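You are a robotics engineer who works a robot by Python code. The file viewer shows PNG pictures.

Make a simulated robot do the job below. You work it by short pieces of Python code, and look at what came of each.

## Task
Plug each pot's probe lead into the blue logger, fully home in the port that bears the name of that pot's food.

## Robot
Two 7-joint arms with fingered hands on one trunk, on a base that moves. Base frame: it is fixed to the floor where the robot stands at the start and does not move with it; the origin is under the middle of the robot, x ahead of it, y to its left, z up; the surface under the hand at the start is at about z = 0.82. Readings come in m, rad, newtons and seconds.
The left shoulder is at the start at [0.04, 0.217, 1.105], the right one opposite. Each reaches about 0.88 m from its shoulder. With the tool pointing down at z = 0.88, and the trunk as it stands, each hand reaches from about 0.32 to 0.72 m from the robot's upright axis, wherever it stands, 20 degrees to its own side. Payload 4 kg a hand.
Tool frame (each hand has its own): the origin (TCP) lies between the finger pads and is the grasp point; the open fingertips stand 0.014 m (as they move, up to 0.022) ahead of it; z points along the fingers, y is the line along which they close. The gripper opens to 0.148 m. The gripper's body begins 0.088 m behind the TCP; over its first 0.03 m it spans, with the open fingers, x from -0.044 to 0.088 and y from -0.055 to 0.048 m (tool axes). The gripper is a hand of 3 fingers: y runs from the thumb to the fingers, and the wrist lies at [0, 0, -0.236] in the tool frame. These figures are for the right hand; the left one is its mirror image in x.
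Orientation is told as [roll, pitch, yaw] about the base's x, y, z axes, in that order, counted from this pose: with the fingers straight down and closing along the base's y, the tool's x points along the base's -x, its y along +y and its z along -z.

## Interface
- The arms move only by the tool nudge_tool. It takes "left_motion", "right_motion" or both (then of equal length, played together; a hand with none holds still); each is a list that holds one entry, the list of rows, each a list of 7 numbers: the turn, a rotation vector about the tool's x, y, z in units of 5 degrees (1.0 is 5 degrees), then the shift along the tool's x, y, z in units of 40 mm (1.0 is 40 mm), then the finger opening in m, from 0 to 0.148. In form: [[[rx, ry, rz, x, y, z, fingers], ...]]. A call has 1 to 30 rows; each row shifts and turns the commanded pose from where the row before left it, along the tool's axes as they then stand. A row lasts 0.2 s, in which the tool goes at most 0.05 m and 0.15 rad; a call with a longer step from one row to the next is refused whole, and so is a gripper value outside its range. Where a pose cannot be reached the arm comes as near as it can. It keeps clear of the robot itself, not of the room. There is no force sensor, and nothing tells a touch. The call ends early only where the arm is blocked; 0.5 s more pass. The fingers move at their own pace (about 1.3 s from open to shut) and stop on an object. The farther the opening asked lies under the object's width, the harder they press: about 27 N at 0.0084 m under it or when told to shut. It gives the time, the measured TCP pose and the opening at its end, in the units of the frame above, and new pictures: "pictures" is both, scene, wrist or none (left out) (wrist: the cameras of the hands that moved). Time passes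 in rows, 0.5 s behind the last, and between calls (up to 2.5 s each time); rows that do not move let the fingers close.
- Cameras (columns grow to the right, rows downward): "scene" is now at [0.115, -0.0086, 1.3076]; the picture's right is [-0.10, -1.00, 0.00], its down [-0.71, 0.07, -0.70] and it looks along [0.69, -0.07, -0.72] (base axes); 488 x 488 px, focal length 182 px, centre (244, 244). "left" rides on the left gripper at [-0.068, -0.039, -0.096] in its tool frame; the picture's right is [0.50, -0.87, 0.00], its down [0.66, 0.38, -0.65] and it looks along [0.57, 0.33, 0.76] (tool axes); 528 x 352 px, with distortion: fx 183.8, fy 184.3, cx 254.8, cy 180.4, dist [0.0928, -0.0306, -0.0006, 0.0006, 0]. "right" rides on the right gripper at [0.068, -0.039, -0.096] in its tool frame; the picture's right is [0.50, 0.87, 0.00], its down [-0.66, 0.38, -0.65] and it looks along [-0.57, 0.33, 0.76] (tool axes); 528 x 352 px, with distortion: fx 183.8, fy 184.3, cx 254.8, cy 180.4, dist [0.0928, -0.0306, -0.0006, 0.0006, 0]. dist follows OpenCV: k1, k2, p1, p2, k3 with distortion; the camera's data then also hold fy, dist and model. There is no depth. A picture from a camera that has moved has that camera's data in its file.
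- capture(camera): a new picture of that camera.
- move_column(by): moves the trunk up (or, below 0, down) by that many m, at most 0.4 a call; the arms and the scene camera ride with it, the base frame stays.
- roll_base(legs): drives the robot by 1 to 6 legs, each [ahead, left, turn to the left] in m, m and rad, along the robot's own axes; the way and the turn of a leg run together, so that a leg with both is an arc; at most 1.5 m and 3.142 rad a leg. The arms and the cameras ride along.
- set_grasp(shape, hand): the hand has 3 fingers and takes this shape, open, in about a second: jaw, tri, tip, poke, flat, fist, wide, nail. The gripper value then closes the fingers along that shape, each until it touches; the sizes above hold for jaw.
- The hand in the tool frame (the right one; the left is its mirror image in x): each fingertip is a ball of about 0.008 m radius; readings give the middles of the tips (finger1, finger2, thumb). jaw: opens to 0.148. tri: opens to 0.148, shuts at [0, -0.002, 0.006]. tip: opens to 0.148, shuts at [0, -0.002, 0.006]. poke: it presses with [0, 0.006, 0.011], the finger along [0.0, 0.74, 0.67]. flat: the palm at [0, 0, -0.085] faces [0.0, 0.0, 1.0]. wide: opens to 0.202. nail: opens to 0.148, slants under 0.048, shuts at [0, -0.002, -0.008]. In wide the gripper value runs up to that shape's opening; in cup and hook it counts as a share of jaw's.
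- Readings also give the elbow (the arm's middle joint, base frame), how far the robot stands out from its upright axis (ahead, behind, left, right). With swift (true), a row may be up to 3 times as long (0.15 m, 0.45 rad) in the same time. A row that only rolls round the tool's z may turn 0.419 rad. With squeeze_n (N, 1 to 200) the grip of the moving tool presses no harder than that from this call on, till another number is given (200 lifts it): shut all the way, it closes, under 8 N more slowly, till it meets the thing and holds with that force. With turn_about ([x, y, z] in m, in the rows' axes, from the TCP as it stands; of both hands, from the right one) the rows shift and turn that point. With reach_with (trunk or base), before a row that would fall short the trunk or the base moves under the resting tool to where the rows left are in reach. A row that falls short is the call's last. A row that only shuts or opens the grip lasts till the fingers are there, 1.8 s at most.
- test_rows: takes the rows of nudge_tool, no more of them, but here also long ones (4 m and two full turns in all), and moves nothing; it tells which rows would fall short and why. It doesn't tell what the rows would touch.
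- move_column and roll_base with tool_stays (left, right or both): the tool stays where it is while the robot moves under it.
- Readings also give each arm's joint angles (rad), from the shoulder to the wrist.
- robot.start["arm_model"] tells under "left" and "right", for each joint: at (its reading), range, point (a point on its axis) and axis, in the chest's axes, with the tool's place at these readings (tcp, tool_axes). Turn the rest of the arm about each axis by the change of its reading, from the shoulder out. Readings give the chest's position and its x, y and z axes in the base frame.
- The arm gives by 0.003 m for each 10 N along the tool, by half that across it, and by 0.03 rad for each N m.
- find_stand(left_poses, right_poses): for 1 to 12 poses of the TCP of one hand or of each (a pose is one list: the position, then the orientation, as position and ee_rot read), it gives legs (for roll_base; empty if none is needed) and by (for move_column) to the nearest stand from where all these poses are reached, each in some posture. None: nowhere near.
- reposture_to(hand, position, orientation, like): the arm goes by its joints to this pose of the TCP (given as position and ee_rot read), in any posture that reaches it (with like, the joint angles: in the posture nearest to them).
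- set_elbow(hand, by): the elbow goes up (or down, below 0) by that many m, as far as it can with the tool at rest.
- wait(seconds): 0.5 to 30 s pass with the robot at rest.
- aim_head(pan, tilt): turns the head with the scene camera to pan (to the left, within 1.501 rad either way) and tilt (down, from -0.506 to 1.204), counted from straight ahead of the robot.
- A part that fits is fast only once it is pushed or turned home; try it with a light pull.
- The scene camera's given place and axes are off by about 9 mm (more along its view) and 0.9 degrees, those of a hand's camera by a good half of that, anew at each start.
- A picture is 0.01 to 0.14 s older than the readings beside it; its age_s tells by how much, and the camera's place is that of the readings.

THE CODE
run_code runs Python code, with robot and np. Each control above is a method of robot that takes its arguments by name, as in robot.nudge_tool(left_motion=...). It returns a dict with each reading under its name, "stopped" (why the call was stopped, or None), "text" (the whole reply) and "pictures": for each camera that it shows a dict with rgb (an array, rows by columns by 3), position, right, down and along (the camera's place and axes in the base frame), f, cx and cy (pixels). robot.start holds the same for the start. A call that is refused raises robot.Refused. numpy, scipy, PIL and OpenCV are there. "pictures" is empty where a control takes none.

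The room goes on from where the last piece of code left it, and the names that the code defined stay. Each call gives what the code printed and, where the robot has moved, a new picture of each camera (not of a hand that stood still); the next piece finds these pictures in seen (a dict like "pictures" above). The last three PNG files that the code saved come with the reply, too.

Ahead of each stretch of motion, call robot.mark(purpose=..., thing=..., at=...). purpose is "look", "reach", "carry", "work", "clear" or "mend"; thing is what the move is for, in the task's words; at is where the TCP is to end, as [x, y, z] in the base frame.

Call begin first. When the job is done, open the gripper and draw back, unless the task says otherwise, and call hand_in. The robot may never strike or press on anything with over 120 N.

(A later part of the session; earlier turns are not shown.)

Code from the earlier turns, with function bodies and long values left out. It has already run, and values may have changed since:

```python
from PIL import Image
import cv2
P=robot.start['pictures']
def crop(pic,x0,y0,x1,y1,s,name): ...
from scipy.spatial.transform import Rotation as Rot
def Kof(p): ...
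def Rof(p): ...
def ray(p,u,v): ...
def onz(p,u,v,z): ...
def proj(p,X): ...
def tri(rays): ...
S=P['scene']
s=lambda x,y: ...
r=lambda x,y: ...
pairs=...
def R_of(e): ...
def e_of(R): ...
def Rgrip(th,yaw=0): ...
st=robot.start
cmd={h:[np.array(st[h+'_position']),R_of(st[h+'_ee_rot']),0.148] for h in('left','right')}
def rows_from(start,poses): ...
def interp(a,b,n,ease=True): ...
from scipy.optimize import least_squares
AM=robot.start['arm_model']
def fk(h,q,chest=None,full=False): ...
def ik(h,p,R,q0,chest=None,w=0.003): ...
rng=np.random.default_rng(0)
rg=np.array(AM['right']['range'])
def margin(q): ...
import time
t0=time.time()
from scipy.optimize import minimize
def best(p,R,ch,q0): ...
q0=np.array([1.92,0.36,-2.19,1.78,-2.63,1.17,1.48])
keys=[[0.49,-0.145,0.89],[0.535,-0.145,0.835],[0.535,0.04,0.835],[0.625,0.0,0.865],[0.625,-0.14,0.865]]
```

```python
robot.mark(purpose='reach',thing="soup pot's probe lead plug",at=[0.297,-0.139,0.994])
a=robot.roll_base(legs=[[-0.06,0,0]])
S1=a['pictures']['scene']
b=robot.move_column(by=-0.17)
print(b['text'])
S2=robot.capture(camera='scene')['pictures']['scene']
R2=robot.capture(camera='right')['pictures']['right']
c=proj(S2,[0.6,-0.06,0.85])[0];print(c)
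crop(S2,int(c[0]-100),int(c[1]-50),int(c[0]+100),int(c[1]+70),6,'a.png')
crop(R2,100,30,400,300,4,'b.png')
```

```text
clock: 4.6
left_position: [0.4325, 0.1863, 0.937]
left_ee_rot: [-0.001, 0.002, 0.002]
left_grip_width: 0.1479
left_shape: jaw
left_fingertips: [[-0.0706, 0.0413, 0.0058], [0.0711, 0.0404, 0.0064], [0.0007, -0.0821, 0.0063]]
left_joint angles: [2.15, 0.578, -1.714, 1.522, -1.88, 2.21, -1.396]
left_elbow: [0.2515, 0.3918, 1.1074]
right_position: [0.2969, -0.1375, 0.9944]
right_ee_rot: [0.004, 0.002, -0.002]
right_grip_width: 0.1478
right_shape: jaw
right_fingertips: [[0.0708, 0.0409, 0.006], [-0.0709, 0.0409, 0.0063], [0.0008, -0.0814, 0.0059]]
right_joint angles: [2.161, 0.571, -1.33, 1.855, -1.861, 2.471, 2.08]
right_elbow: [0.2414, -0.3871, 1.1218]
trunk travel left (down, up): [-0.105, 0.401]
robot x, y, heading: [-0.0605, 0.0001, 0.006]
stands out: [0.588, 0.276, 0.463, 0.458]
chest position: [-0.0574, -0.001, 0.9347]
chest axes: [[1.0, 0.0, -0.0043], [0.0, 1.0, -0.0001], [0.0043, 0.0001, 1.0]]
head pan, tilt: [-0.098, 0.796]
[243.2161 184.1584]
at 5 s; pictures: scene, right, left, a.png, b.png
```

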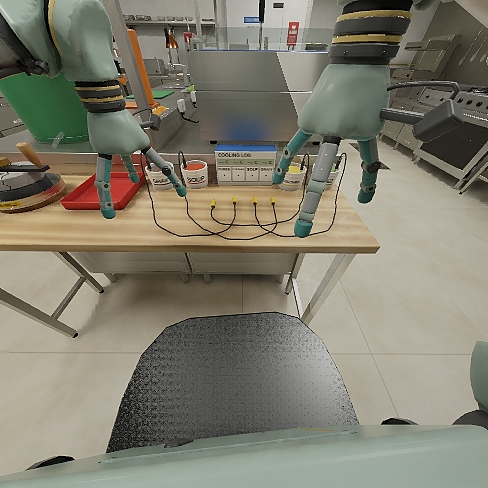

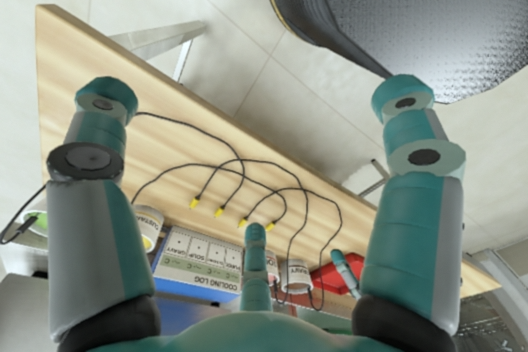

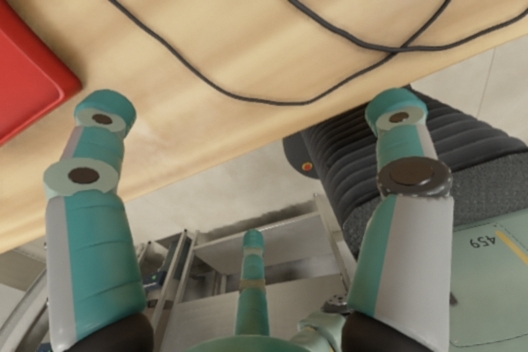

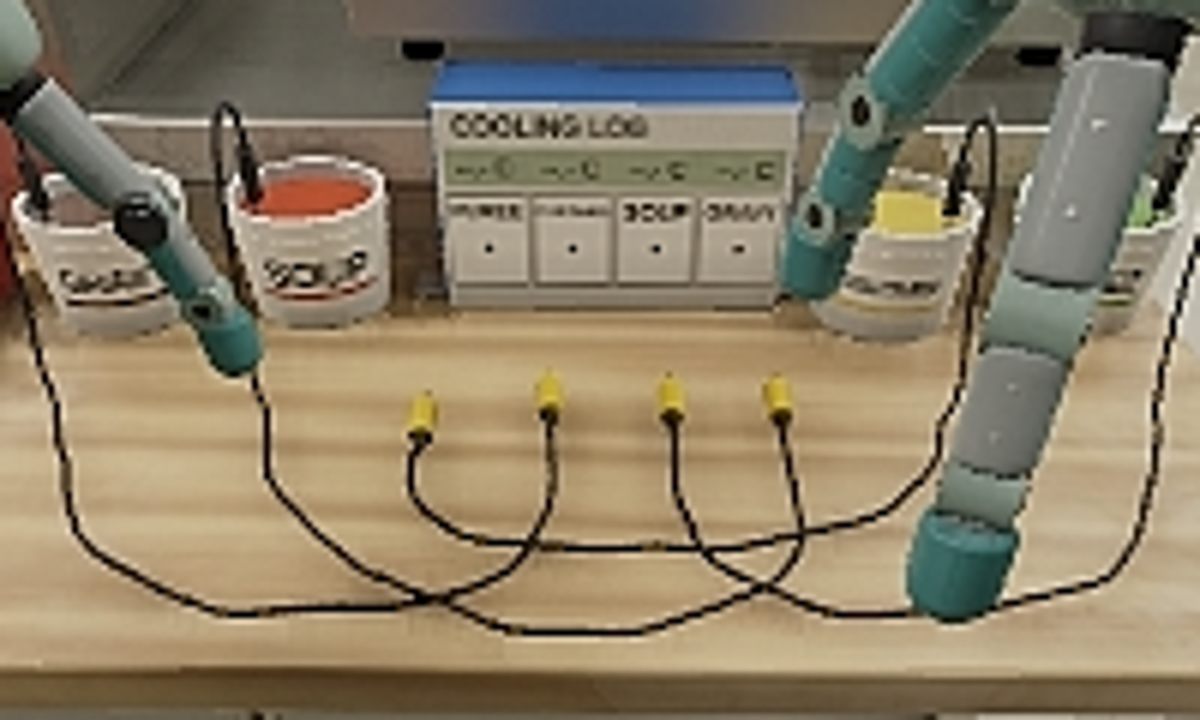

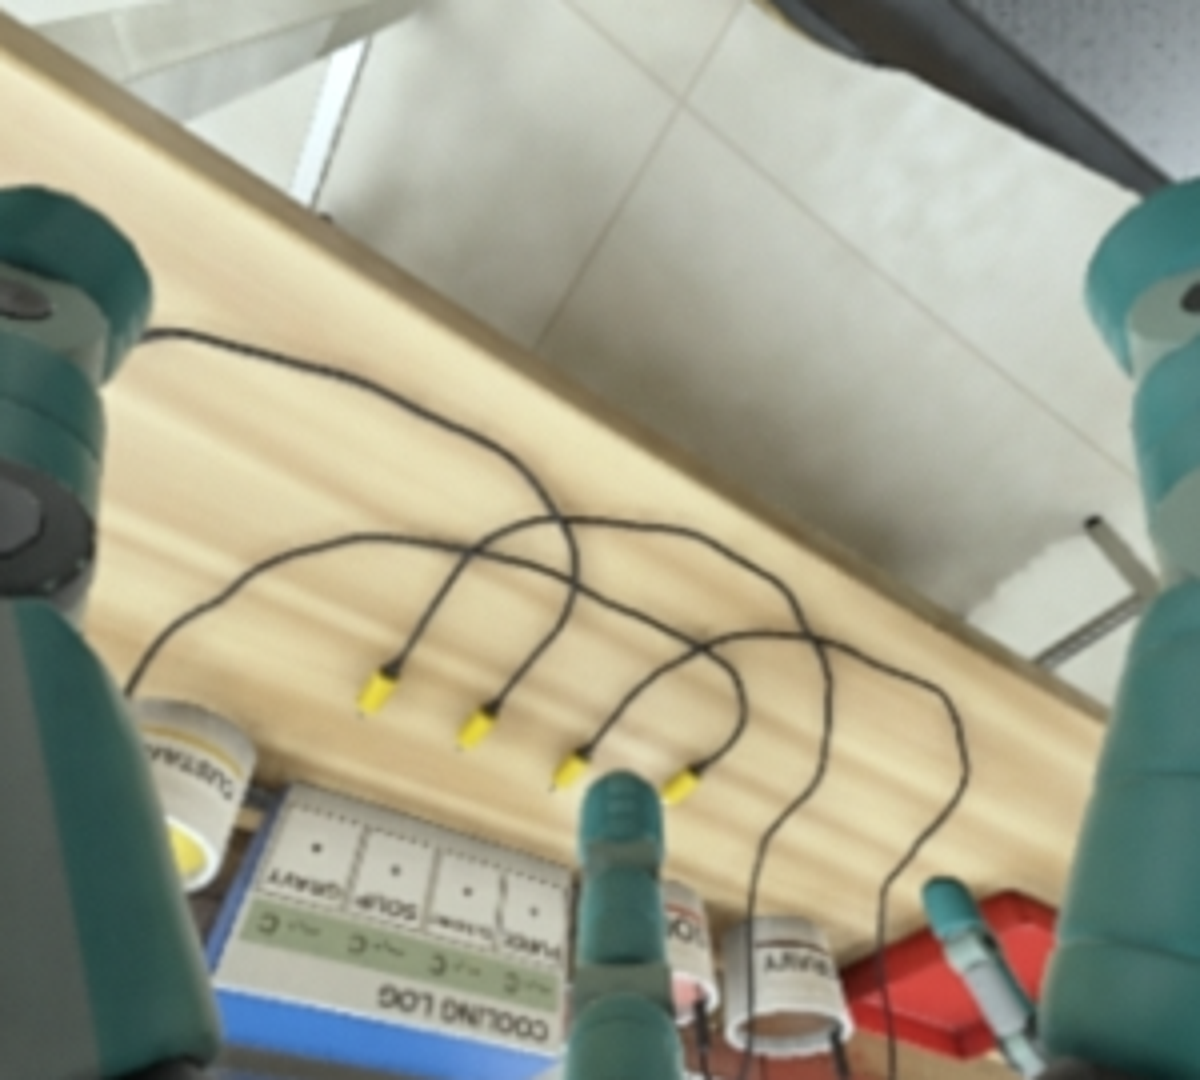

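```python
st2=b
cmd={h:[np.array(b[h+'_position']),R_of(b[h+'_ee_rot']),0.148] for h in('left','right')}
views=[]
def snap(res,n=3,cam='right'):
    ps=[robot.capture(camera=cam)['pictures'][cam] for i in range(n)]
    v=dict(ps[-1]);v['rgb']=np.mean([x['rgb'] for x in ps],0).round().astype(np.uint8)
    v['p']=np.array(res[cam+'_position']);v['R']=R_of(res[cam+'_ee_rot']);v['cmd']=[np.array(x) for x in cmd[cam]]
    v['tips']=np.array(res[cam+'_fingertips']);v['w']=res[cam+'_grip_width'];v['q']=np.array(res[cam+'_joint angles']);v['chest']=np.array(res['chest position'])
    views.append(v);return v
def go(poses,**kw):
    global last
    rows=rows_from(cmd['right'],poses)
    last=robot.nudge_tool(right_motion=[rows],**kw)
    cmd['right']=[np.array(poses[-1][0]),np.array(poses[-1][1]),poses[-1][2]]
    p=np.array(last['right_position']);R=R_of(last['right_ee_rot'])
    print('stopped',last['stopped'],'p',p,'err mm',((p-cmd['right'][0])*1e3).round(1),'rot err deg',np.degrees(Rot.from_matrix(R@cmd['right'][1].T).as_rotvec()).round(2))
    print('w',last['right_grip_width'],'tips',last['right_fingertips'],'q',last['right_joint angles'],'chest',last['chest position'])
    return last
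v=snap(b)
robot.mark(purpose='reach',thing="soup pot's probe lead plug",at=[0.49,-0.145,0.92])
go(interp(cmd['right'],[np.array([0.49,-0.145,0.92]),Rgrip(48),0.04],16))
print(last['text'])
v=snap(last)
crop(v,0,0,528,352,2.5,'a.png')
```

```text
stopped None p [ 0.489  -0.1449  0.9188] err mm [-1.   0.1 -1.2] rot err deg [-0.29 -0.01 -0.27]
w 0.0391 tips [[0.0247, 0.0143, 0.0058], [-0.0246, 0.0137, 0.0063], [0.0001, -0.0268, 0.0065]] q [2.11, 0.656, -1.735, 2.145, -2.489, 1.709, 1.018] chest [-0.0573, -0.0011, 0.9347]
clock: 8.9
left_position: [0.4328, 0.1856, 0.9374]
left_ee_rot: [-0.001, 0.002, 0.002]
left_grip_width: 0.1479
left_shape: jaw
left_fingertips: [[-0.0706, 0.0413, 0.0058], [0.0711, 0.0404, 0.0064], [0.0007, -0.0821, 0.0063]]
left_joint angles: [2.149, 0.579, -1.714, 1.524, -1.88, 2.208, -1.395]
left_elbow: [0.2551, 0.391, 1.1102]
right_position: [0.489, -0.1449, 0.9188]
right_ee_rot: [-0.838, 0.005, 1.566]
right_grip_width: 0.0391
right_shape: jaw
right_fingertips: [[0.0247, 0.0143, 0.0058], [-0.0246, 0.0137, 0.0063], [0.0001, -0.0268, 0.0065]]
right_joint angles: [2.11, 0.656, -1.735, 2.145, -2.489, 1.709, 1.018]
right_elbow: [0.2442, -0.4153, 1.0873]
right joints allow a turn about the tool's z of: [2.443, -4.538]
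trunk travel left (down, up): [-0.105, 0.401]
robot x, y, heading: [-0.0605, 0.0001, 0.006]
stands out: [0.588, 0.276, 0.463, 0.483]
chest position: [-0.0573, -0.0011, 0.9347]
chest axes: [[1.0, 0.0, -0.0044], [0.0, 1.0, 0.0], [0.0044, 0.0, 1.0]]
head pan, tilt: [-0.098, 0.796]
at 9 s; pictures: scene, right, a.png
```

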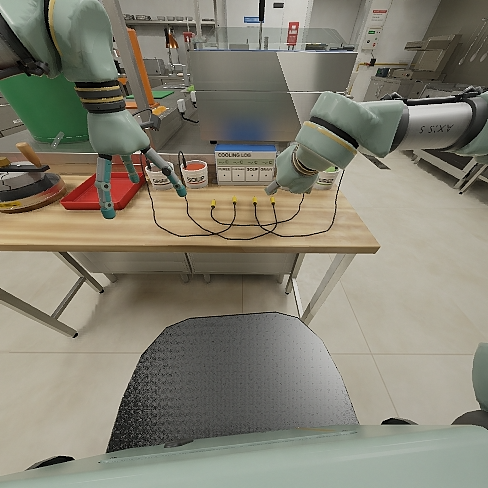

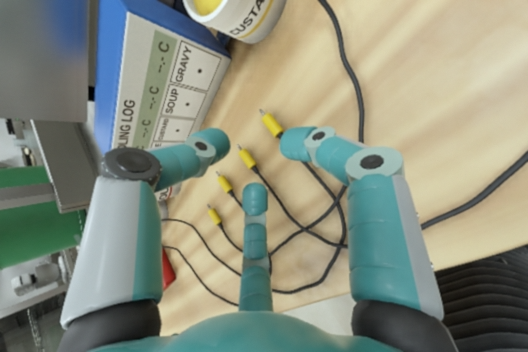

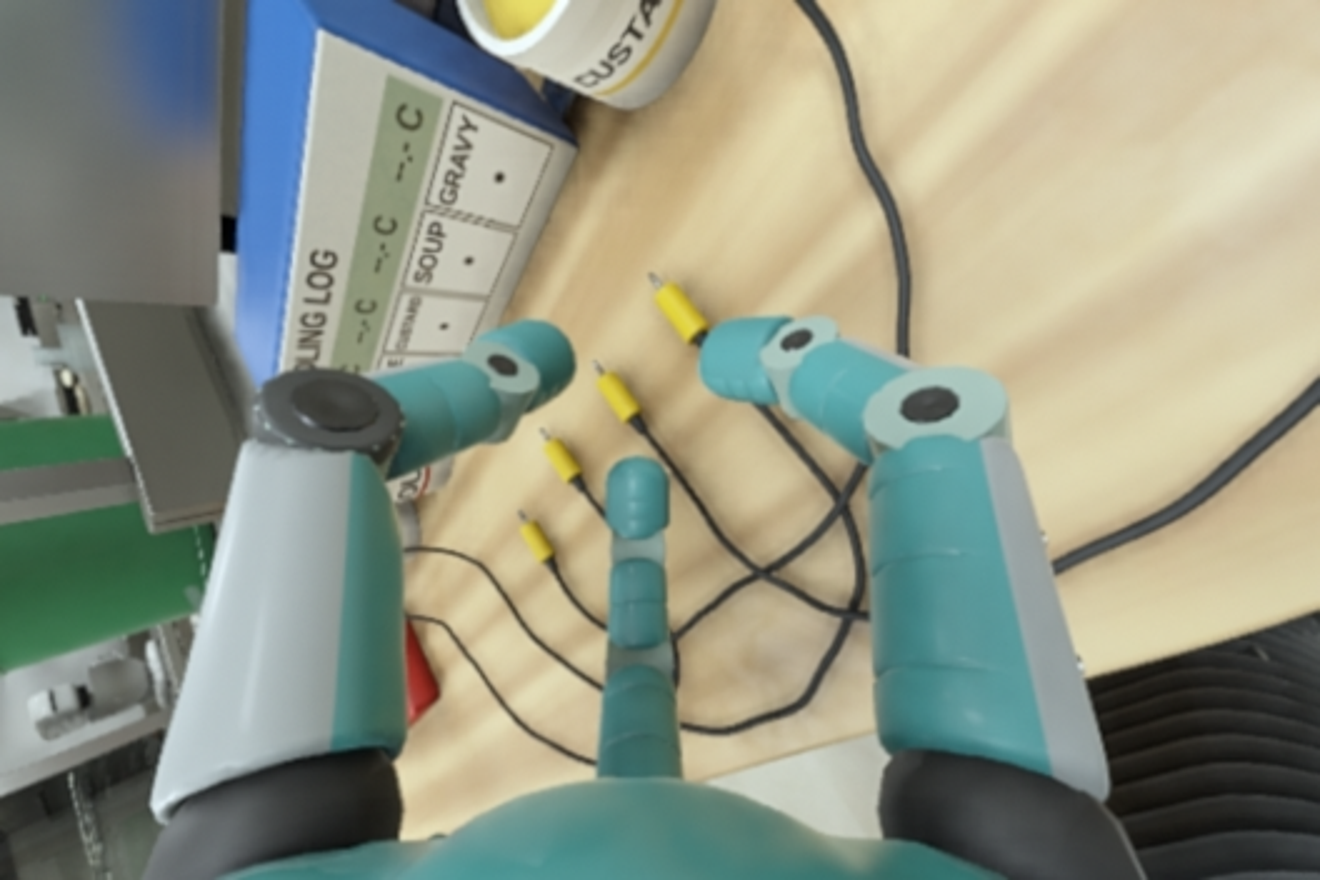

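```python
from PIL import ImageDraw
def zoom(pic,x0,y0,x1,y1,s,name,marks=None,step=10):
    rgb=pic['rgb'] if isinstance(pic,dict) else pic
    im=Image.fromarray(rgb).crop((x0,y0,x1,y1)).resize((int((x1-x0)*s),int((y1-y0)*s)),Image.BICUBIC)
    d=ImageDraw.Draw(im)
    # continuous coords: pixel i covers [i,i+1)
    for x in range((x0//step+1)*step,x1,step): d.line([((x-x0)*s,0),((x-x0)*s,8)],fill='red');d.text(((x-x0)*s+2,8),str(x),fill='red')
    for y in range((y0//step+1)*step,y1,step): d.line([(0,(y-y0)*s),(8,(y-y0)*s)],fill='red');d.text((10,(y-y0)*s-5),str(y),fill='red')
    if marks is not None:
        for m in marks:
            x,y=(m[0]-x0)*s,(m[1]-y0)*s
            if len(m)>2: d.ellipse([x-m[2]*s,y-m[2]*s,x+m[2]*s,y+m[2]*s],outline='red')
            d.line([(x-4,y),(x+4,y)],fill='magenta');d.line([(x,y-4),(x,y+4)],fill='magenta')
    im.save(name)
v=views[-1]
tw=v['p']+v['tips']@v['R'].T
uv=proj(v,tw)+0.5;dist=np.linalg.norm(tw-v['position'],axis=1)
zoom(v,170,90,350,240,7,'a.png',[(*uv[i],184*0.008/dist[i]) for i in range(3)])
zoom(v,110,0,260,150,7,'b.png')
print(v['R'].T@(v['position']-v['p']),v['R'].T@Rof(v))
for w in views: print(w['R'].T@(w['position']-w['p']))
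```

```text
[ 0.0693 -0.0402 -0.0977] [[ 0.5004 -0.6542 -0.5671]
 [ 0.8657  0.3777  0.3282]
 [-0.0006 -0.6552  0.7554]]
[ 0.0674 -0.0406 -0.0979]
[ 0.0693 -0.0402 -0.0977]
at 9 s; pictures: a.png, b.png
```

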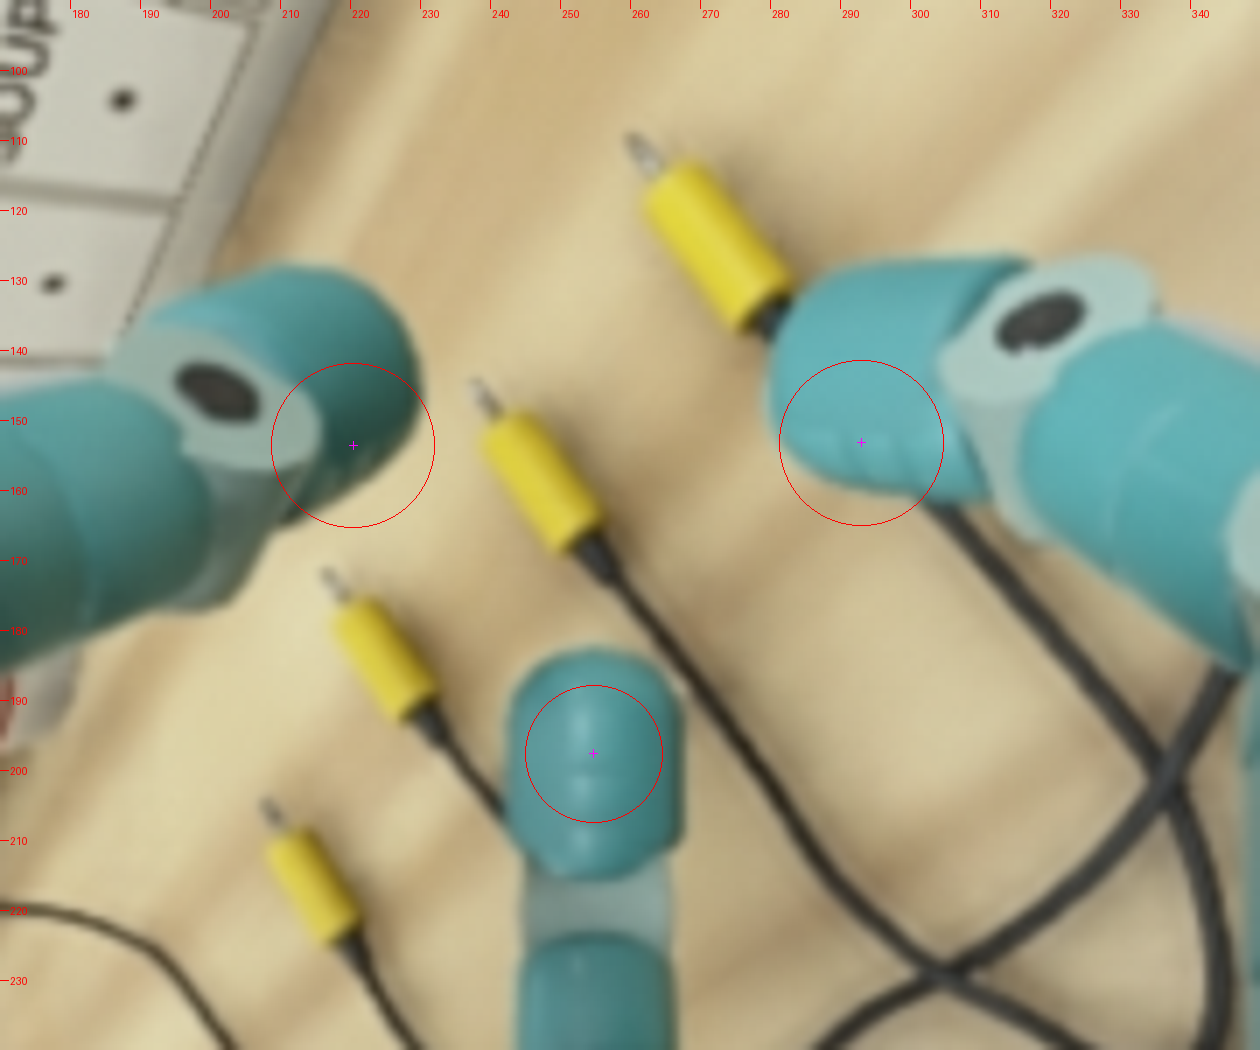

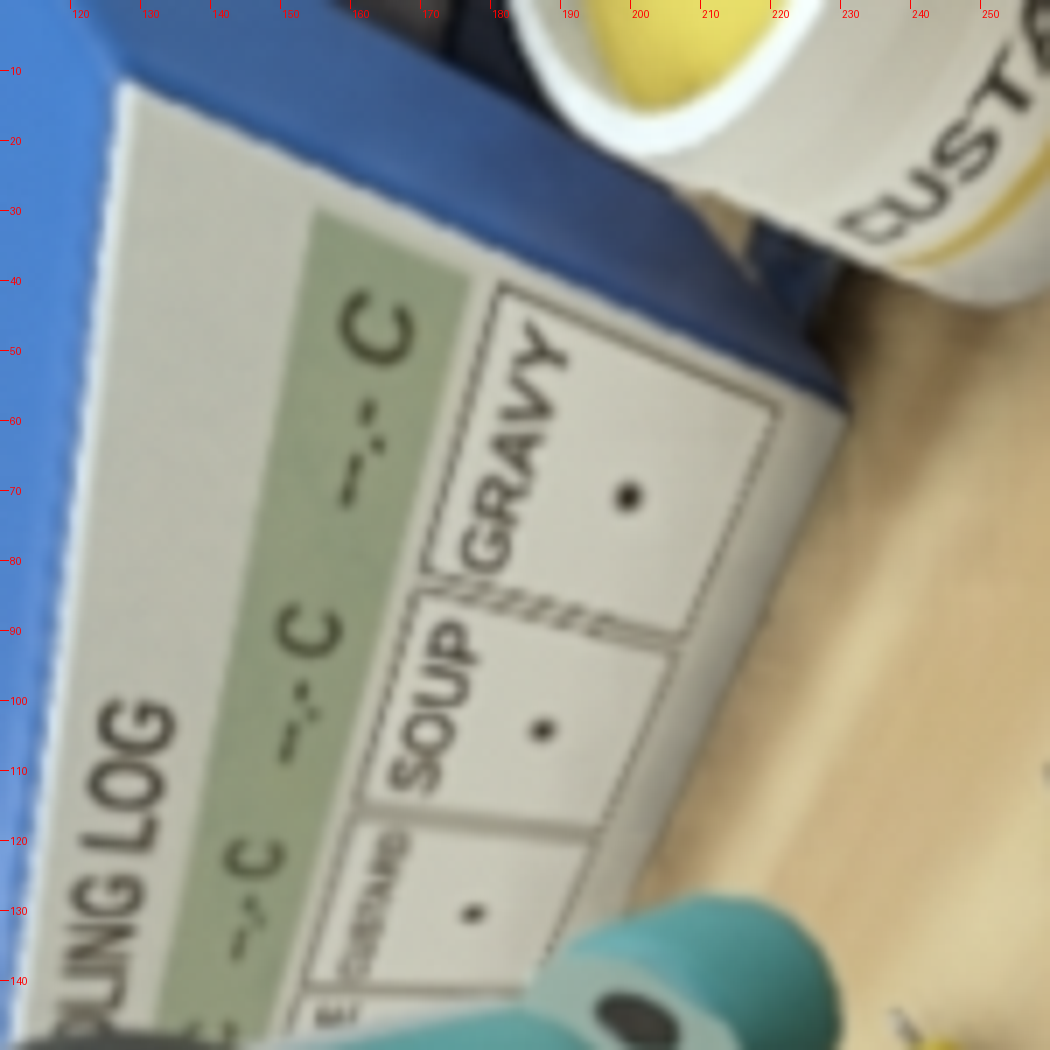

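```python
from scipy import ndimage as ndi
def dark(pic,u,v,r=4):
    g=pic['rgb'].astype(float).mean(2)
    for it in range(3):
        x0,y0=int(round(u)),int(round(v))
        w=g[y0-r:y0+r+1,x0-r:x0+r+1];yy,xx=np.mgrid[y0-r:y0+r+1,x0-r:x0+r+1]
        bg=np.percentile(w,70);a=np.clip(bg-w-0.2*(bg-w.min()),0,None)*(((xx-u)**2+(yy-v)**2)<=r*r+1)
        u,v=(a*xx).sum()/a.sum(),(a*yy).sum()/a.sum()
    return np.array([u,v])
def yel(pic):
    a=pic['rgb'].astype(float);return (np.minimum(a[...,0],a[...,1]*1.1)-a[...,2])/(a[...,0]+a[...,1]+20)*2
def yblob(pic,u,v,r=14,thr=None):
    y=yel(pic);x0,y0=int(round(u)),int(round(v))
    w=y[y0-r:y0+r+1,x0-r:x0+r+1];W=cv2.resize(w,None,fx=4,fy=4,interpolation=cv2.INTER_CUBIC)
    if thr is None: thr=(np.median(np.r_[w[0],w[-1],w[:,0],w[:,-1]])+w[r-1:r+2,r-1:r+2].max())/2
    lab,n=ndi.label(W>thr);l=lab[4*r+2,4*r+2];c=ndi.center_of_mass(lab==l)
    return np.array([x0-r+(c[1]+.5)/4-.5,y0-r+(c[0]+.5)/4-.5])
V0=dict(P['right']);V0['p']=np.array(st['right_position']);V0['R']=R_of(st['right_ee_rot'])
V1,V2=views[0],views[1]
def ob(pic,H,Y,rh=3,ry=10):
    o={}
    for k,x in H.items(): o[k]=dark(pic,x[0]-.5,x[1]-.5,rh)
    for k,x in Y.items(): o[k]=yblob(pic,x[0]-.5,x[1]-.5,ry)
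    pic['obs']=o;print({k:x.round(2) for k,x in o.items()})
ob(V0,{k:r(*pairs[k][1]) for k in('h1','h2','h3','h4')},{k:r(*pairs[k][1]) for k in('p1','p2','p3','p4')},2,8)
r2=lambda x,y:(100+x/4,30+y/4)
ob(V1,{'h1':r2(533,911),'h2':r2(467,891),'h3':r2(395,870),'h4':r2(316,848)},{'p2':r2(570,772),'p3':r2(476,729),'p4':r2(376,692)},2,8)
ob(V2,{'h2':(177.5,130.5),'h3':(187.5,104.3),'h4':(199.7,71)},{'p1':(214.5,216.5),'p2':(225,184),'p3':(247,158.5),'p4':(272.5,125)},4,18)
s2=lambda x,y:(143+x/6,134+y/6)
ob(S,{k:s(*pairs[k][0]) for k in('h1','h2','h3','h4')},{k:s(*pairs[k][0]) for k in('p1','p2','p3','p4')},2,7)
ob(S2,{'h1':s2(489,249),'h2':s2(572,249),'h3':s2(656,249),'h4':s2(738,249)},{'p1':s2(422,414),'p2':s2(548,395),'p3':s2(671,398),'p4':s2(778,397)},2,7)
for k in('h1','h2','h3','h4','p1','p2','p3','p4'):
    X,e=tri([ray(w,*w['obs'][k]) for w in(V0,V1,V2) if k in w['obs']]);print(k,X,np.array(e)*1e3)
```

```text
{'h1': array([245.8 , 195.47]), 'h2': array([232.64, 189.54]), 'h3': array([218.47, 183.07]), 'h4': array([203.2 , 176.27]), 'p1': array([276.92, 166.02]), 'p2': array([254.56, 161.29]), 'p3': array([236.07, 149.68]), 'p4': array([216.94, 139.38])}
{'h1': array([233.03, 257.44]), 'h2': array([216.44, 252.43]), 'h3': array([198.44, 247.14]), 'h4': array([178.7, 241.5]), 'p2': array([241.93, 221.49]), 'p3': array([218.68, 211.19]), 'p4': array([193.8 , 202.25])}
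{'h2': array([177.16, 130.1 ]), 'h3': array([187.1 , 103.88]), 'h4': array([199.34,  70.55]), 'p1': array([214.97, 216.08]), 'p2': array([225.13, 183.7 ]), 'p3': array([247.35, 158.32]), 'p4': array([272.1, 124.6])}
{'h1': array([227., 224.]), 'h2': array([239.31, 224.  ]), 'h3': array([251.99, 224.04]), 'h4': array([264.  , 224.39]), 'p1': array([217.73, 253.93]), 'p2': array([236.18, 249.89]), 'p3': array([253.93, 250.77]), 'p4': array([269.72, 250.5 ])}
{'h1': array([224., 175.]), 'h2': array([238., 175.]), 'h3': array([251.92, 175.  ]), 'h4': array([265.64, 175.  ]), 'p1': array([213.05, 202.89]), 'p2': array([234.14, 199.72]), 'p3': array([254.25, 200.35]), 'p4': array([272.16, 200.28])}
h1 [0.6634 0.0049 0.8546] [0.8889 0.8889]
h2 [ 0.6614 -0.0434  0.8585] [3.1205 4.2225 7.113 ]
h3 [ 0.6565 -0.0911  0.8598] [2.8019 4.3196 6.8359]
h4 [ 0.6523 -0.1383  0.8608] [2.3965 4.3829 6.4597]
p1 [0.5428 0.0405 0.8252] [5.5515 5.5515]
p2 [ 0.5618 -0.0235  0.8216] [4.6539 2.155  6.718 ]
p3 [ 0.5538 -0.0869  0.8213] [4.8167 1.8592 6.4993]
p4 [ 0.5511 -0.1446  0.8213] [5.0079 1.1974 6.0581]
at 9 s; pictures: none, as the robot has not moved
```

```python
def corr(w,he,dv=np.zeros(6)):
    # he: offset in camera frame (t, rotvec); dv: per-view world offset (t, rot about camera)
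    R=Rof(w);R2=Rot.from_rotvec(dv[3:]).as_matrix()@R@Rot.from_rotvec(he[3:]).as_matrix()
    c={k:w[k] for k in('f','cx','cy','fy','dist','rgb') if k in w}
    c['position']=np.array(w['position'])+R@he[:3]+dv[:3];c['right'],c['down'],c['along']=R2.T
    return c
def holes(L):
    c=L[:3];a=np.array([-np.sin(L[3]),np.cos(L[3]),0]);return {f'h{i+1}':c+a*L[4]*(1.5-i) for i in range(4)}
def BA(hv,sv):
    n=len(hv)
    x0=np.r_[np.zeros(12),[0.655,-0.067,0.858,0,0.047],[0.543,0.04,0.56,-0.023,0.554,-0.087,0.551,-0.145,0.826],np.zeros(6*n)]
    def un(x):
        pts=holes(x[12:17]);pts.update({f'p{i+1}':np.r_[x[17+2*i:19+2*i],x[25]] for i in range(4)});return pts
    def f(x):
        pts=un(x);res=[x[:3]/0.004,x[3:6]/0.007,x[6:9]/0.007,x[9:12]/0.012]
        for i,w in enumerate(hv):
            dv=x[26+6*i:32+6*i];c=corr(w,x[:6],dv);res+=[dv[:3]/0.001,dv[3:]/0.002]
            res.append((proj(c,np.array([pts[k] for k in w['obs']]))-np.array(list(w['obs'].values()))).ravel()/0.3)
        for w in sv:
            c=corr(w,x[6:12]);res.append((proj(c,np.array([pts[k] for k in w['obs']]))-np.array(list(w['obs'].values()))).ravel()/0.6)
        return np.concatenate(res)
    s_=least_squares(f,x0,x_scale=1e-3);x=s_.x;sd=np.sqrt(np.diag(np.linalg.inv(s_.jac.T@s_.jac)))
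    print('cost',2*s_.cost,len(s_.fun)-len(x));print('he',x[:6],sd[:6]);print('scene',x[6:12]);print('L',x[12:17],sd[12:17]);print('pl',x[17:26],sd[17:26]);print(x[26:].reshape(-1,6)*1e3)
    return x,un(x)
x,pts=BA([V0,V1,V2],[S,S2])
he=x[:6];c=corr(V2,he)
uv=proj(c,tw)+0.5;dist=np.linalg.norm(tw-c['position'],axis=1)
zoom(V2,170,90,350,240,7,'a.png',[(*uv[i],184*0.008/dist[i]) for i in range(3)])
```

```text
cost 14.90135153149483 62
he [ 0.0015  0.0016  0.0014 -0.0113 -0.0001  0.0061] [0.0018 0.0017 0.0035 0.0035 0.0043 0.0053]
scene [-0.001  -0.0018 -0.0045  0.0052 -0.0057 -0.0195]
L [ 0.6649 -0.0622  0.8581 -0.0798  0.048 ] [0.0025 0.0021 0.0035 0.0093 0.0004]
pl [ 0.5449  0.0462  0.5626 -0.0205  0.5539 -0.084   0.5506 -0.1414  0.8252] [0.002  0.0022 0.002  0.002  0.002  0.0019 0.0021 0.0018 0.0035]
[[ 0.4067  0.0024  0.0061 -0.1475 -0.6417  0.4429]
 [-0.3635 -0.0495  0.1608  0.2367 -0.3714 -0.3477]
 [-0.0076  0.0228 -0.257   0.104   0.6405 -0.6021]]
at 9 s; pictures: a.png
```

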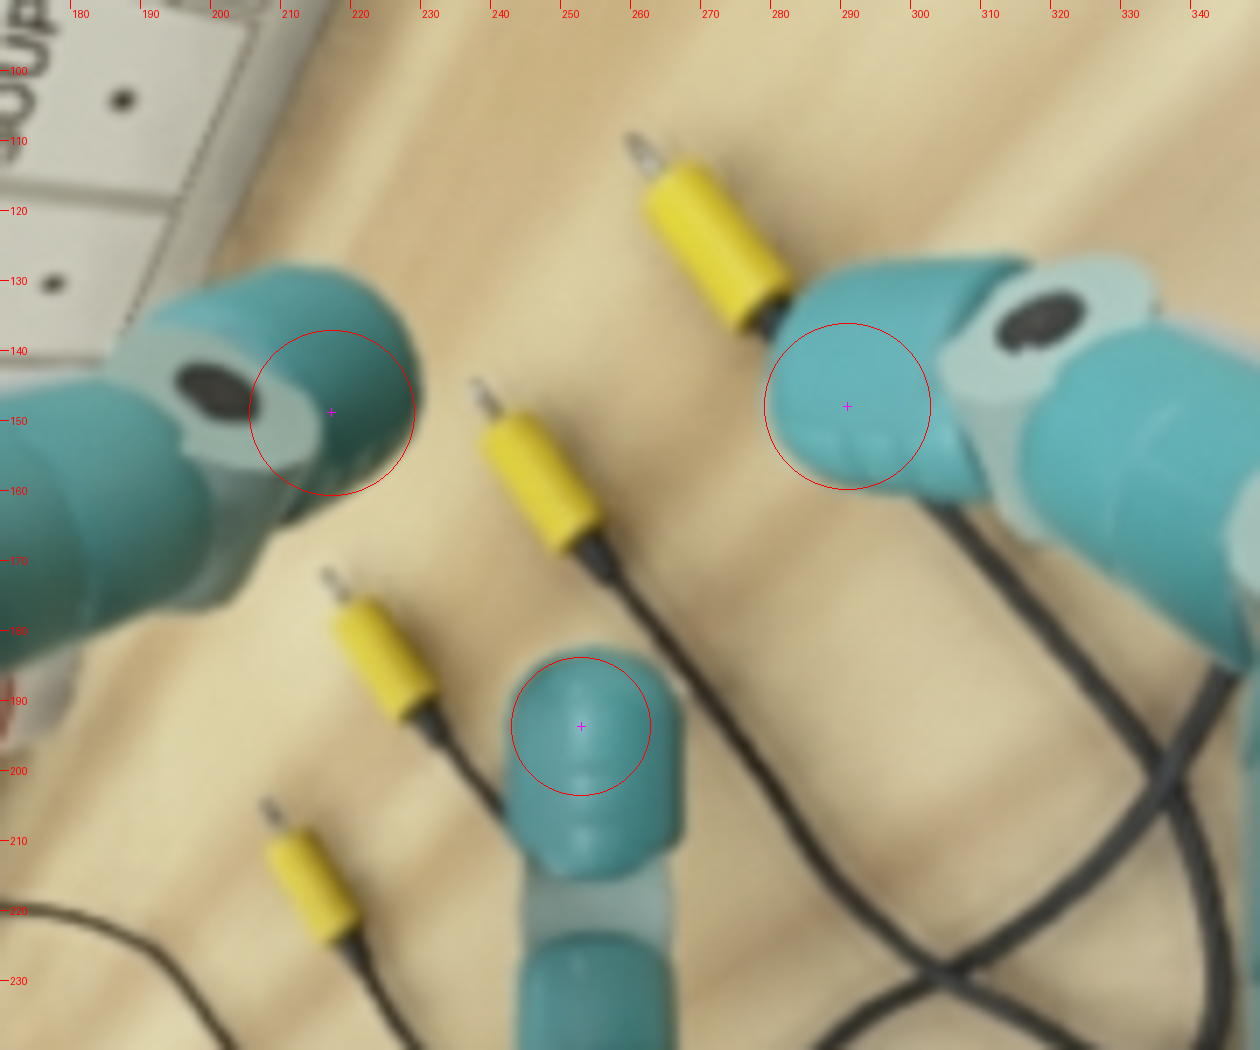

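```python
def toolcam(w,he):
    c=corr(w,he);t={k:c[k] for k in('f','cx','cy','fy','dist','rgb')}
    t['position']=w['R'].T@(c['position']-w['p']);t['right'],t['down'],t['along']=(w['R'].T@Rof(c)).T;return t
def fingerpt(t,uv,ang,side,hw):
    a=np.radians(ang);er=np.array([np.cos(a),np.sin(a),0]);et=np.array([np.sin(a),-np.cos(a),0])*side
    o,d=ray(t,uv[0]-.5,uv[1]-.5);X=o+d*(hw-o@et)/(d@et);return np.array([X@er,X[2]])
t=toolcam(V2,he);print(t['position'])
print('w=.04 f1 DIP',fingerpt(t,(318.5,136),30,1,.0095),'PIP',fingerpt(t,(371.5,161.5),30,1,.011))
print('w=.04 th DIP',fingerpt(t,(201,146),-90,-1,.0095),'PIP',fingerpt(t,(131,162),-90,-1,.013))
t=toolcam(V1,he)
print('open f1 DIP',fingerpt(t,(405,102),30,1,.0095),'PIP',fingerpt(t,(424,157),30,1,.011))
print('open th DIP',fingerpt(t,(101,104),-90,-1,.0095),'PIP',fingerpt(t,(86,160),-90,-1,.013))
c=corr(V2,he,x[38:44]);zp=x[25]
def z7(x_,y_): return (170+x_/7-.5,90+y_/7-.5)
for nm,tip,fr,re,sr in [('p4',(628,133),(666,180),(765,305),None),('p3',(473,380),(502,424),(580,535),(610,578)),('p2',(326,570),(350,604),(418,706),(441,740)),('p1',(266,800),(287,836),(343,928),(362,965))]:
    a=[onz(c,*z7(*q),zp) for q in(tip,fr,re)+((sr,) if sr else ())];d=a[0]-a[-1]
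    print(nm,np.array(a)[:,:2].ravel(),'yaw',np.degrees(np.arctan2(d[1],d[0])).round(1),[round(float(np.linalg.norm(a[i]-a[i+1]))*1e3,1) for i in range(len(a)-1)])
zoom(V2,250,100,295,145,24,'a.png',step=5)
zoom(V1,0,50,528,352,2.4,'b.png',step=20)
```

```text
[ 0.0682 -0.0378 -0.0977]
w=.04 f1 DIP [ 0.0452 -0.0099] PIP [ 0.0563 -0.0422]
w=.04 th DIP [ 0.0369 -0.0119] PIP [ 0.0558 -0.0437]
open f1 DIP [ 0.0781 -0.0153] PIP [ 0.066  -0.0487]
open th DIP [ 0.0792 -0.0166] PIP [ 0.0651 -0.0509]
p4 [ 0.5779 -0.1436  0.5663 -0.1428  0.537  -0.1402] yaw -4.7 [11.7, 29.4]
p3 [ 0.5808 -0.0862  0.5695 -0.0848  0.5409 -0.0825  0.5303 -0.0816] yaw -5.2 [11.4, 28.6, 10.6]
p2 [ 0.5902 -0.0208  0.5796 -0.0207  0.5498 -0.0193  0.5401 -0.019 ] yaw -2.1 [10.7, 29.8, 9.6]
p1 [0.5715 0.0451 0.5604 0.0458 0.5325 0.0467 0.5224 0.0482] yaw -3.7 [11.1, 27.9, 10.2]
at 9 s; pictures: a.png, b.png
```

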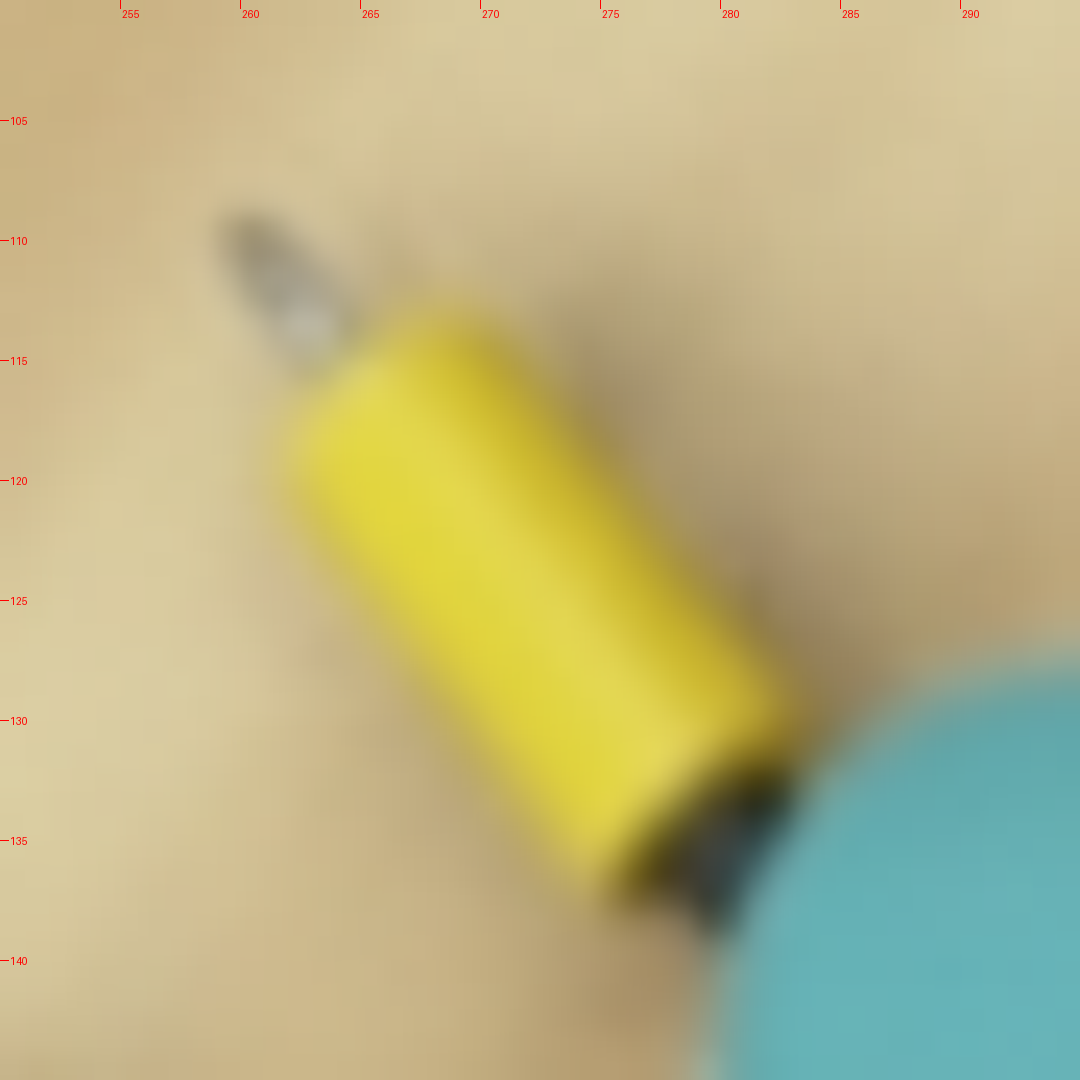

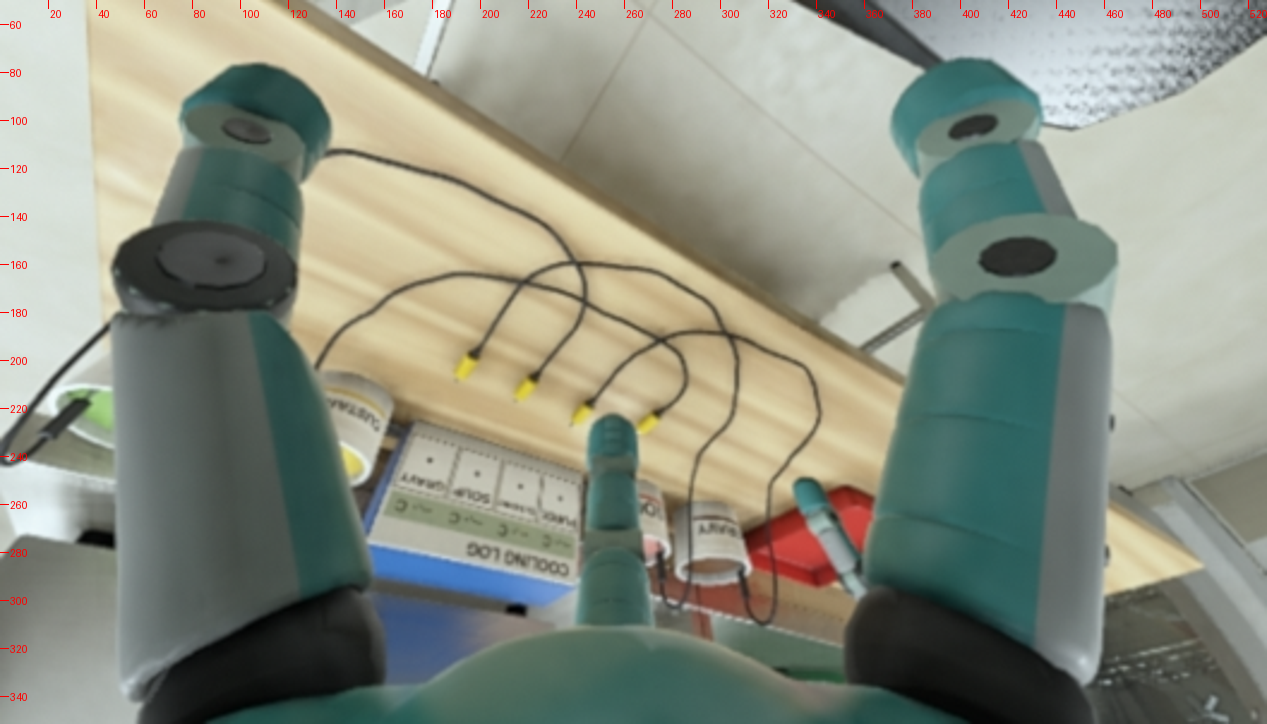

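```python
TH=48
CP=np.array([0,0.00825,0.006])
def pose_at(pinch,yaw,w,th=None):
    R=Rgrip(TH if th is None else th,yaw);return [np.array(pinch)-R@CP,R,w]
tgt=pose_at([0.544,-0.1408,0.819+0.0085+0.022],-4.7,0.026)
robot.mark(purpose='reach',thing="soup pot's probe lead plug",at=[float(a) for a in tgt[0]])
go(interp(cmd['right'],tgt,7))
V3=snap(last)
def tipmarks(w,c):
    tw=w['p']+w['tips']@w['R'].T;uv=proj(c,tw)+0.5;dist=np.linalg.norm(tw-c['position'],axis=1)
    return [(*uv[i],184*0.008/dist[i]) for i in range(3)]
c=corr(V3,he)
zoom(V3,170,90,350,240,7,'a.png',tipmarks(V3,c)+[tuple(a+.5) for a in proj(c,np.array(list(pts.values())))])
zoom(V3,40,40,230,260,5,'b.png',[tuple(a+.5) for a in proj(c,np.array(list(pts.values())))])
print(V3['R'].T@(V3['position']-V3['p']))
```

```text
stopped None p [ 0.5443 -0.1422  0.8606] err mm [-0.8 -1.3  1. ] rot err deg [-0.34  0.07  0.19]
w 0.0254 tips [[0.0174, 0.0098, 0.0059], [-0.0181, 0.0103, 0.0059], [0.0001, -0.0216, 0.006]] q [1.96, 0.576, -1.801, 1.998, -2.632, 1.66, 1.089] chest [-0.057, -0.001, 0.9347]
[ 0.0691 -0.0382 -0.0984]
at 11 s; pictures: scene, right, a.png, b.png
```

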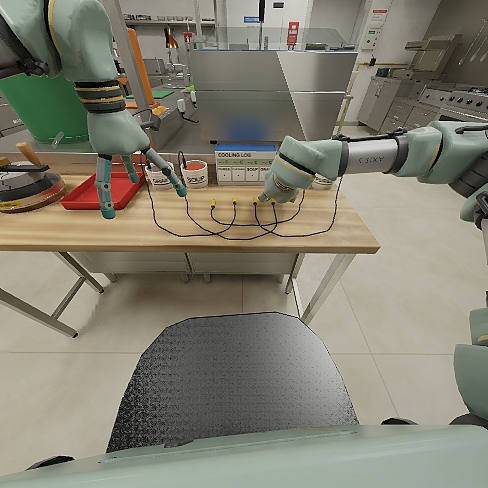

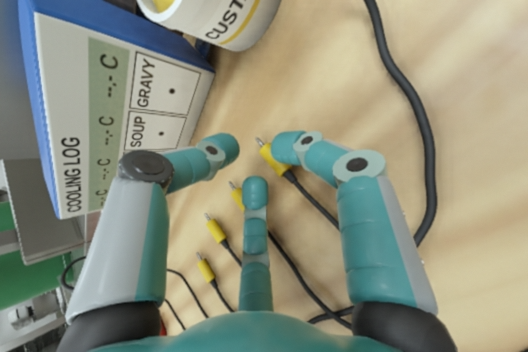

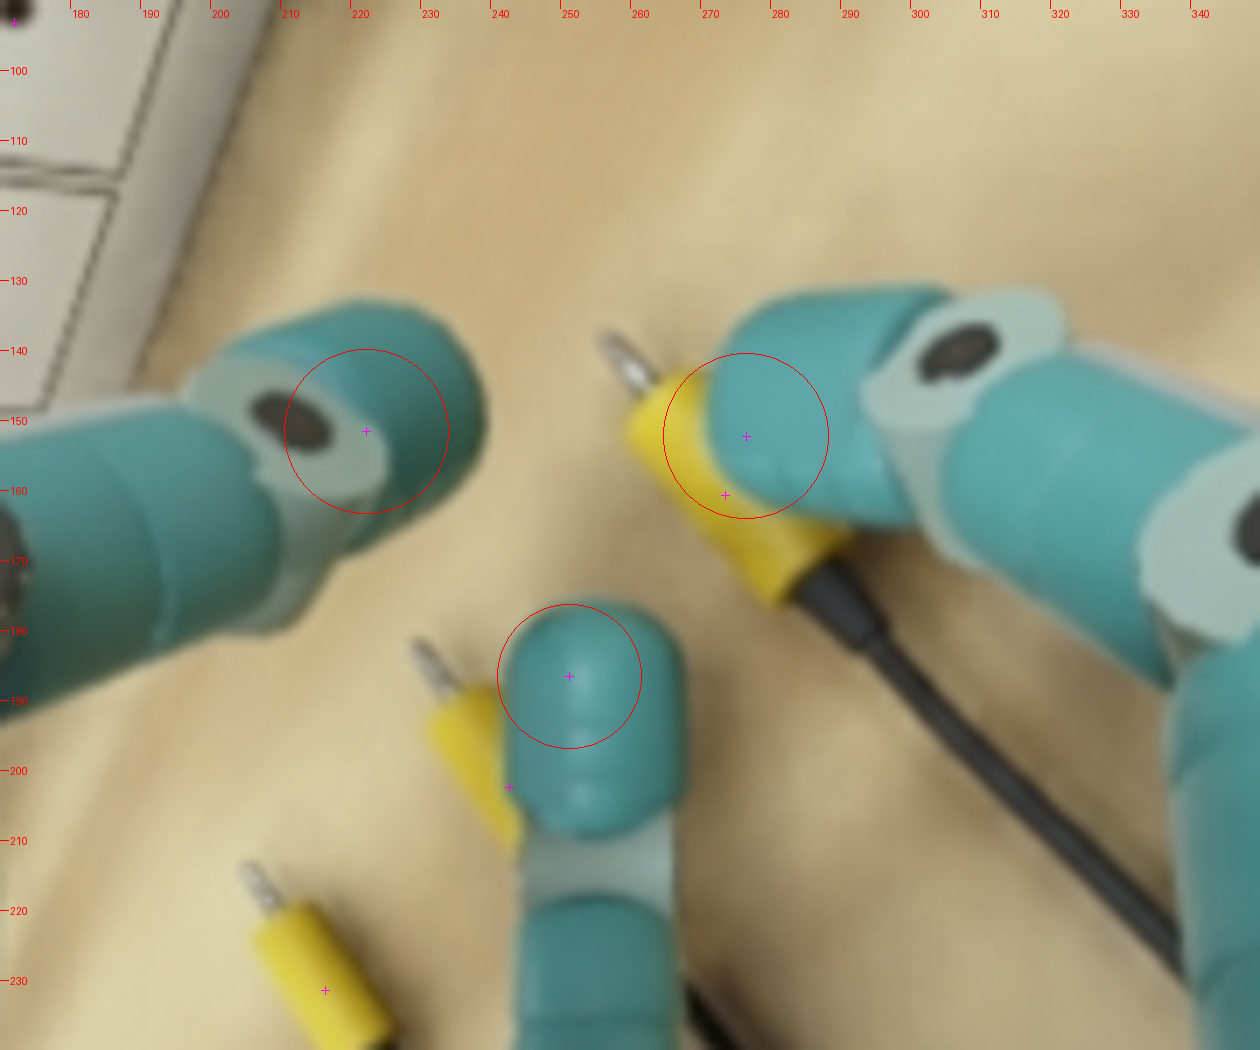

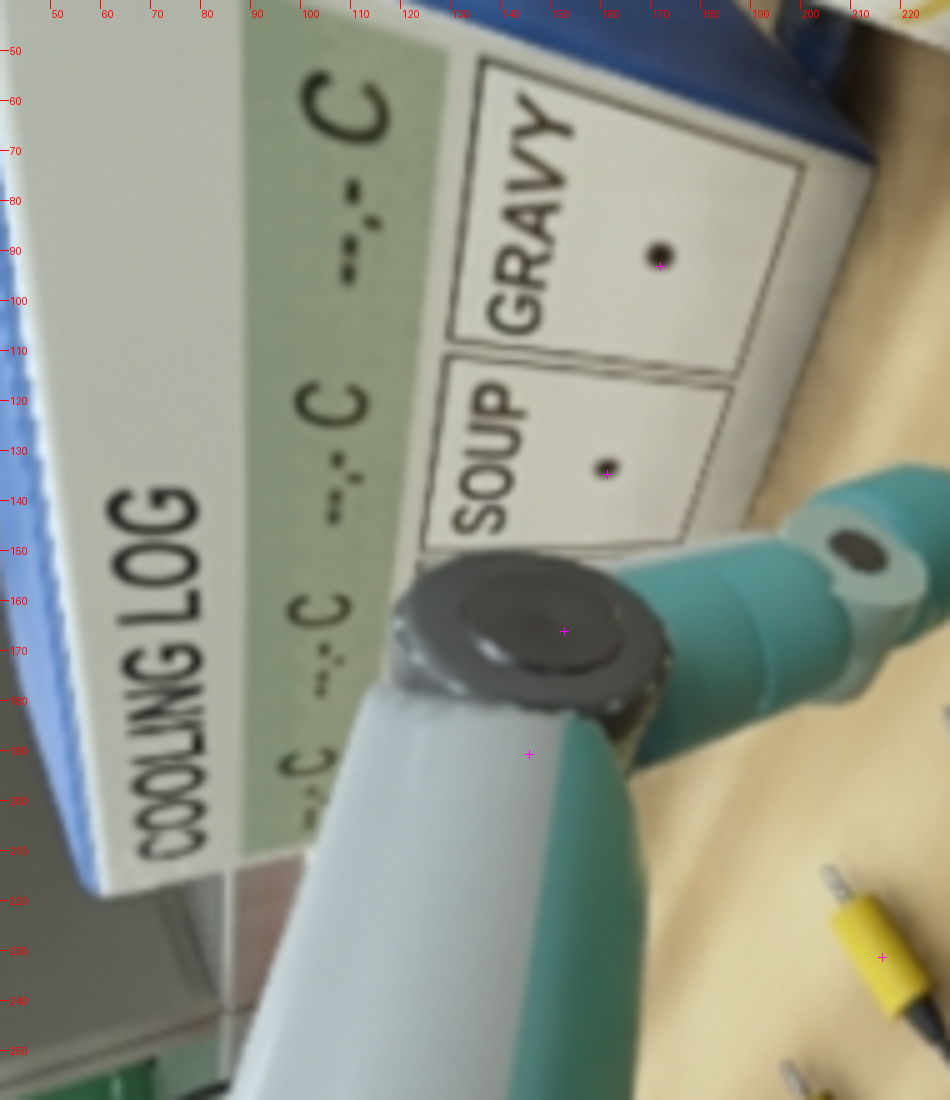

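```python
MP=np.array([0.068,-0.039,-0.096])
MR=np.mean([w['R'].T@Rof(w) for w in(V0,V1,V2,V3)],0);U,_,Vt=np.linalg.svd(MR);MR=U@Vt;print(MR)
for w in(V1,V2,V3):
    Rt=Rof(w)@MR.T;pt=w['position']-Rt@MP
    print('cam-implied - cmd',(pt-w['cmd'][0])*1e3,np.degrees(Rot.from_matrix(Rt@w['cmd'][1].T).as_rotvec()).round(2),' read - cmd',(w['p']-w['cmd'][0])*1e3,np.degrees(Rot.from_matrix(w['R']@w['cmd'][1].T).as_rotvec()).round(2), 'fk-cmd',(fk('right',w['q'],w['chest'])[0]-w['cmd'][0])*1e3)
def face_axes(yaw): 
    n=np.array([np.cos(yaw),np.sin(yaw),0]);return n,np.array([-n[1],n[0],0]),np.array([0,0,1.])
def rect(c,L,res=0.0004):
    n,a,u=face_axes(L[3]);A,Z=np.meshgrid(np.arange(0.11,-0.11,-res),np.arange(0.09,-0.05,-res))
    X=L[:3]+A[...,None]*a+Z[...,None]*u;uv=proj(c,X.reshape(-1,3)).reshape(*A.shape,2).astype(np.float32)
    return cv2.remap(c['rgb'],uv[...,0],uv[...,1],cv2.INTER_CUBIC)
L=x[12:17]
ims=[rect(corr(V0,he,x[26:32]),L),rect(corr(V1,he,x[32:38]),L),rect(corr(V2,he,x[38:44]),L),rect(corr(V3,he),L)]
Image.fromarray(np.vstack([np.hstack(ims[:2]),np.hstack(ims[2:])])).save('a.png')
zoom(V3,195,130,305,290,7,'b.png',step=5)
```

```text
[[ 0.4994 -0.6559 -0.566 ]
 [ 0.8663  0.378   0.3264]
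 [-0.0001 -0.6534  0.757 ]]
cam-implied - cmd [ 0.5048 -1.8788  1.7722] [-0.11  0.06 -0.03]  read - cmd [0. 0. 0.] [0. 0. 0.] fk-cmd [-5.0359 -1.2914  3.0525]
cam-implied - cmd [-1.7962 -1.0401  0.8188] [-0.26  0.08 -0.15]  read - cmd [-1.   0.1 -1.2] [-0.29 -0.01 -0.27] fk-cmd [-5.2301 -1.9405  3.3972]
cam-implied - cmd [-2.9852 -2.4023  1.9465] [-0.42  0.03  0.14]  read - cmd [-0.7579 -1.313   0.9543] [-0.34  0.07  0.19] fk-cmd [-5.7461 -1.9601  4.3336]
at 11 s; pictures: a.png, b.png
```

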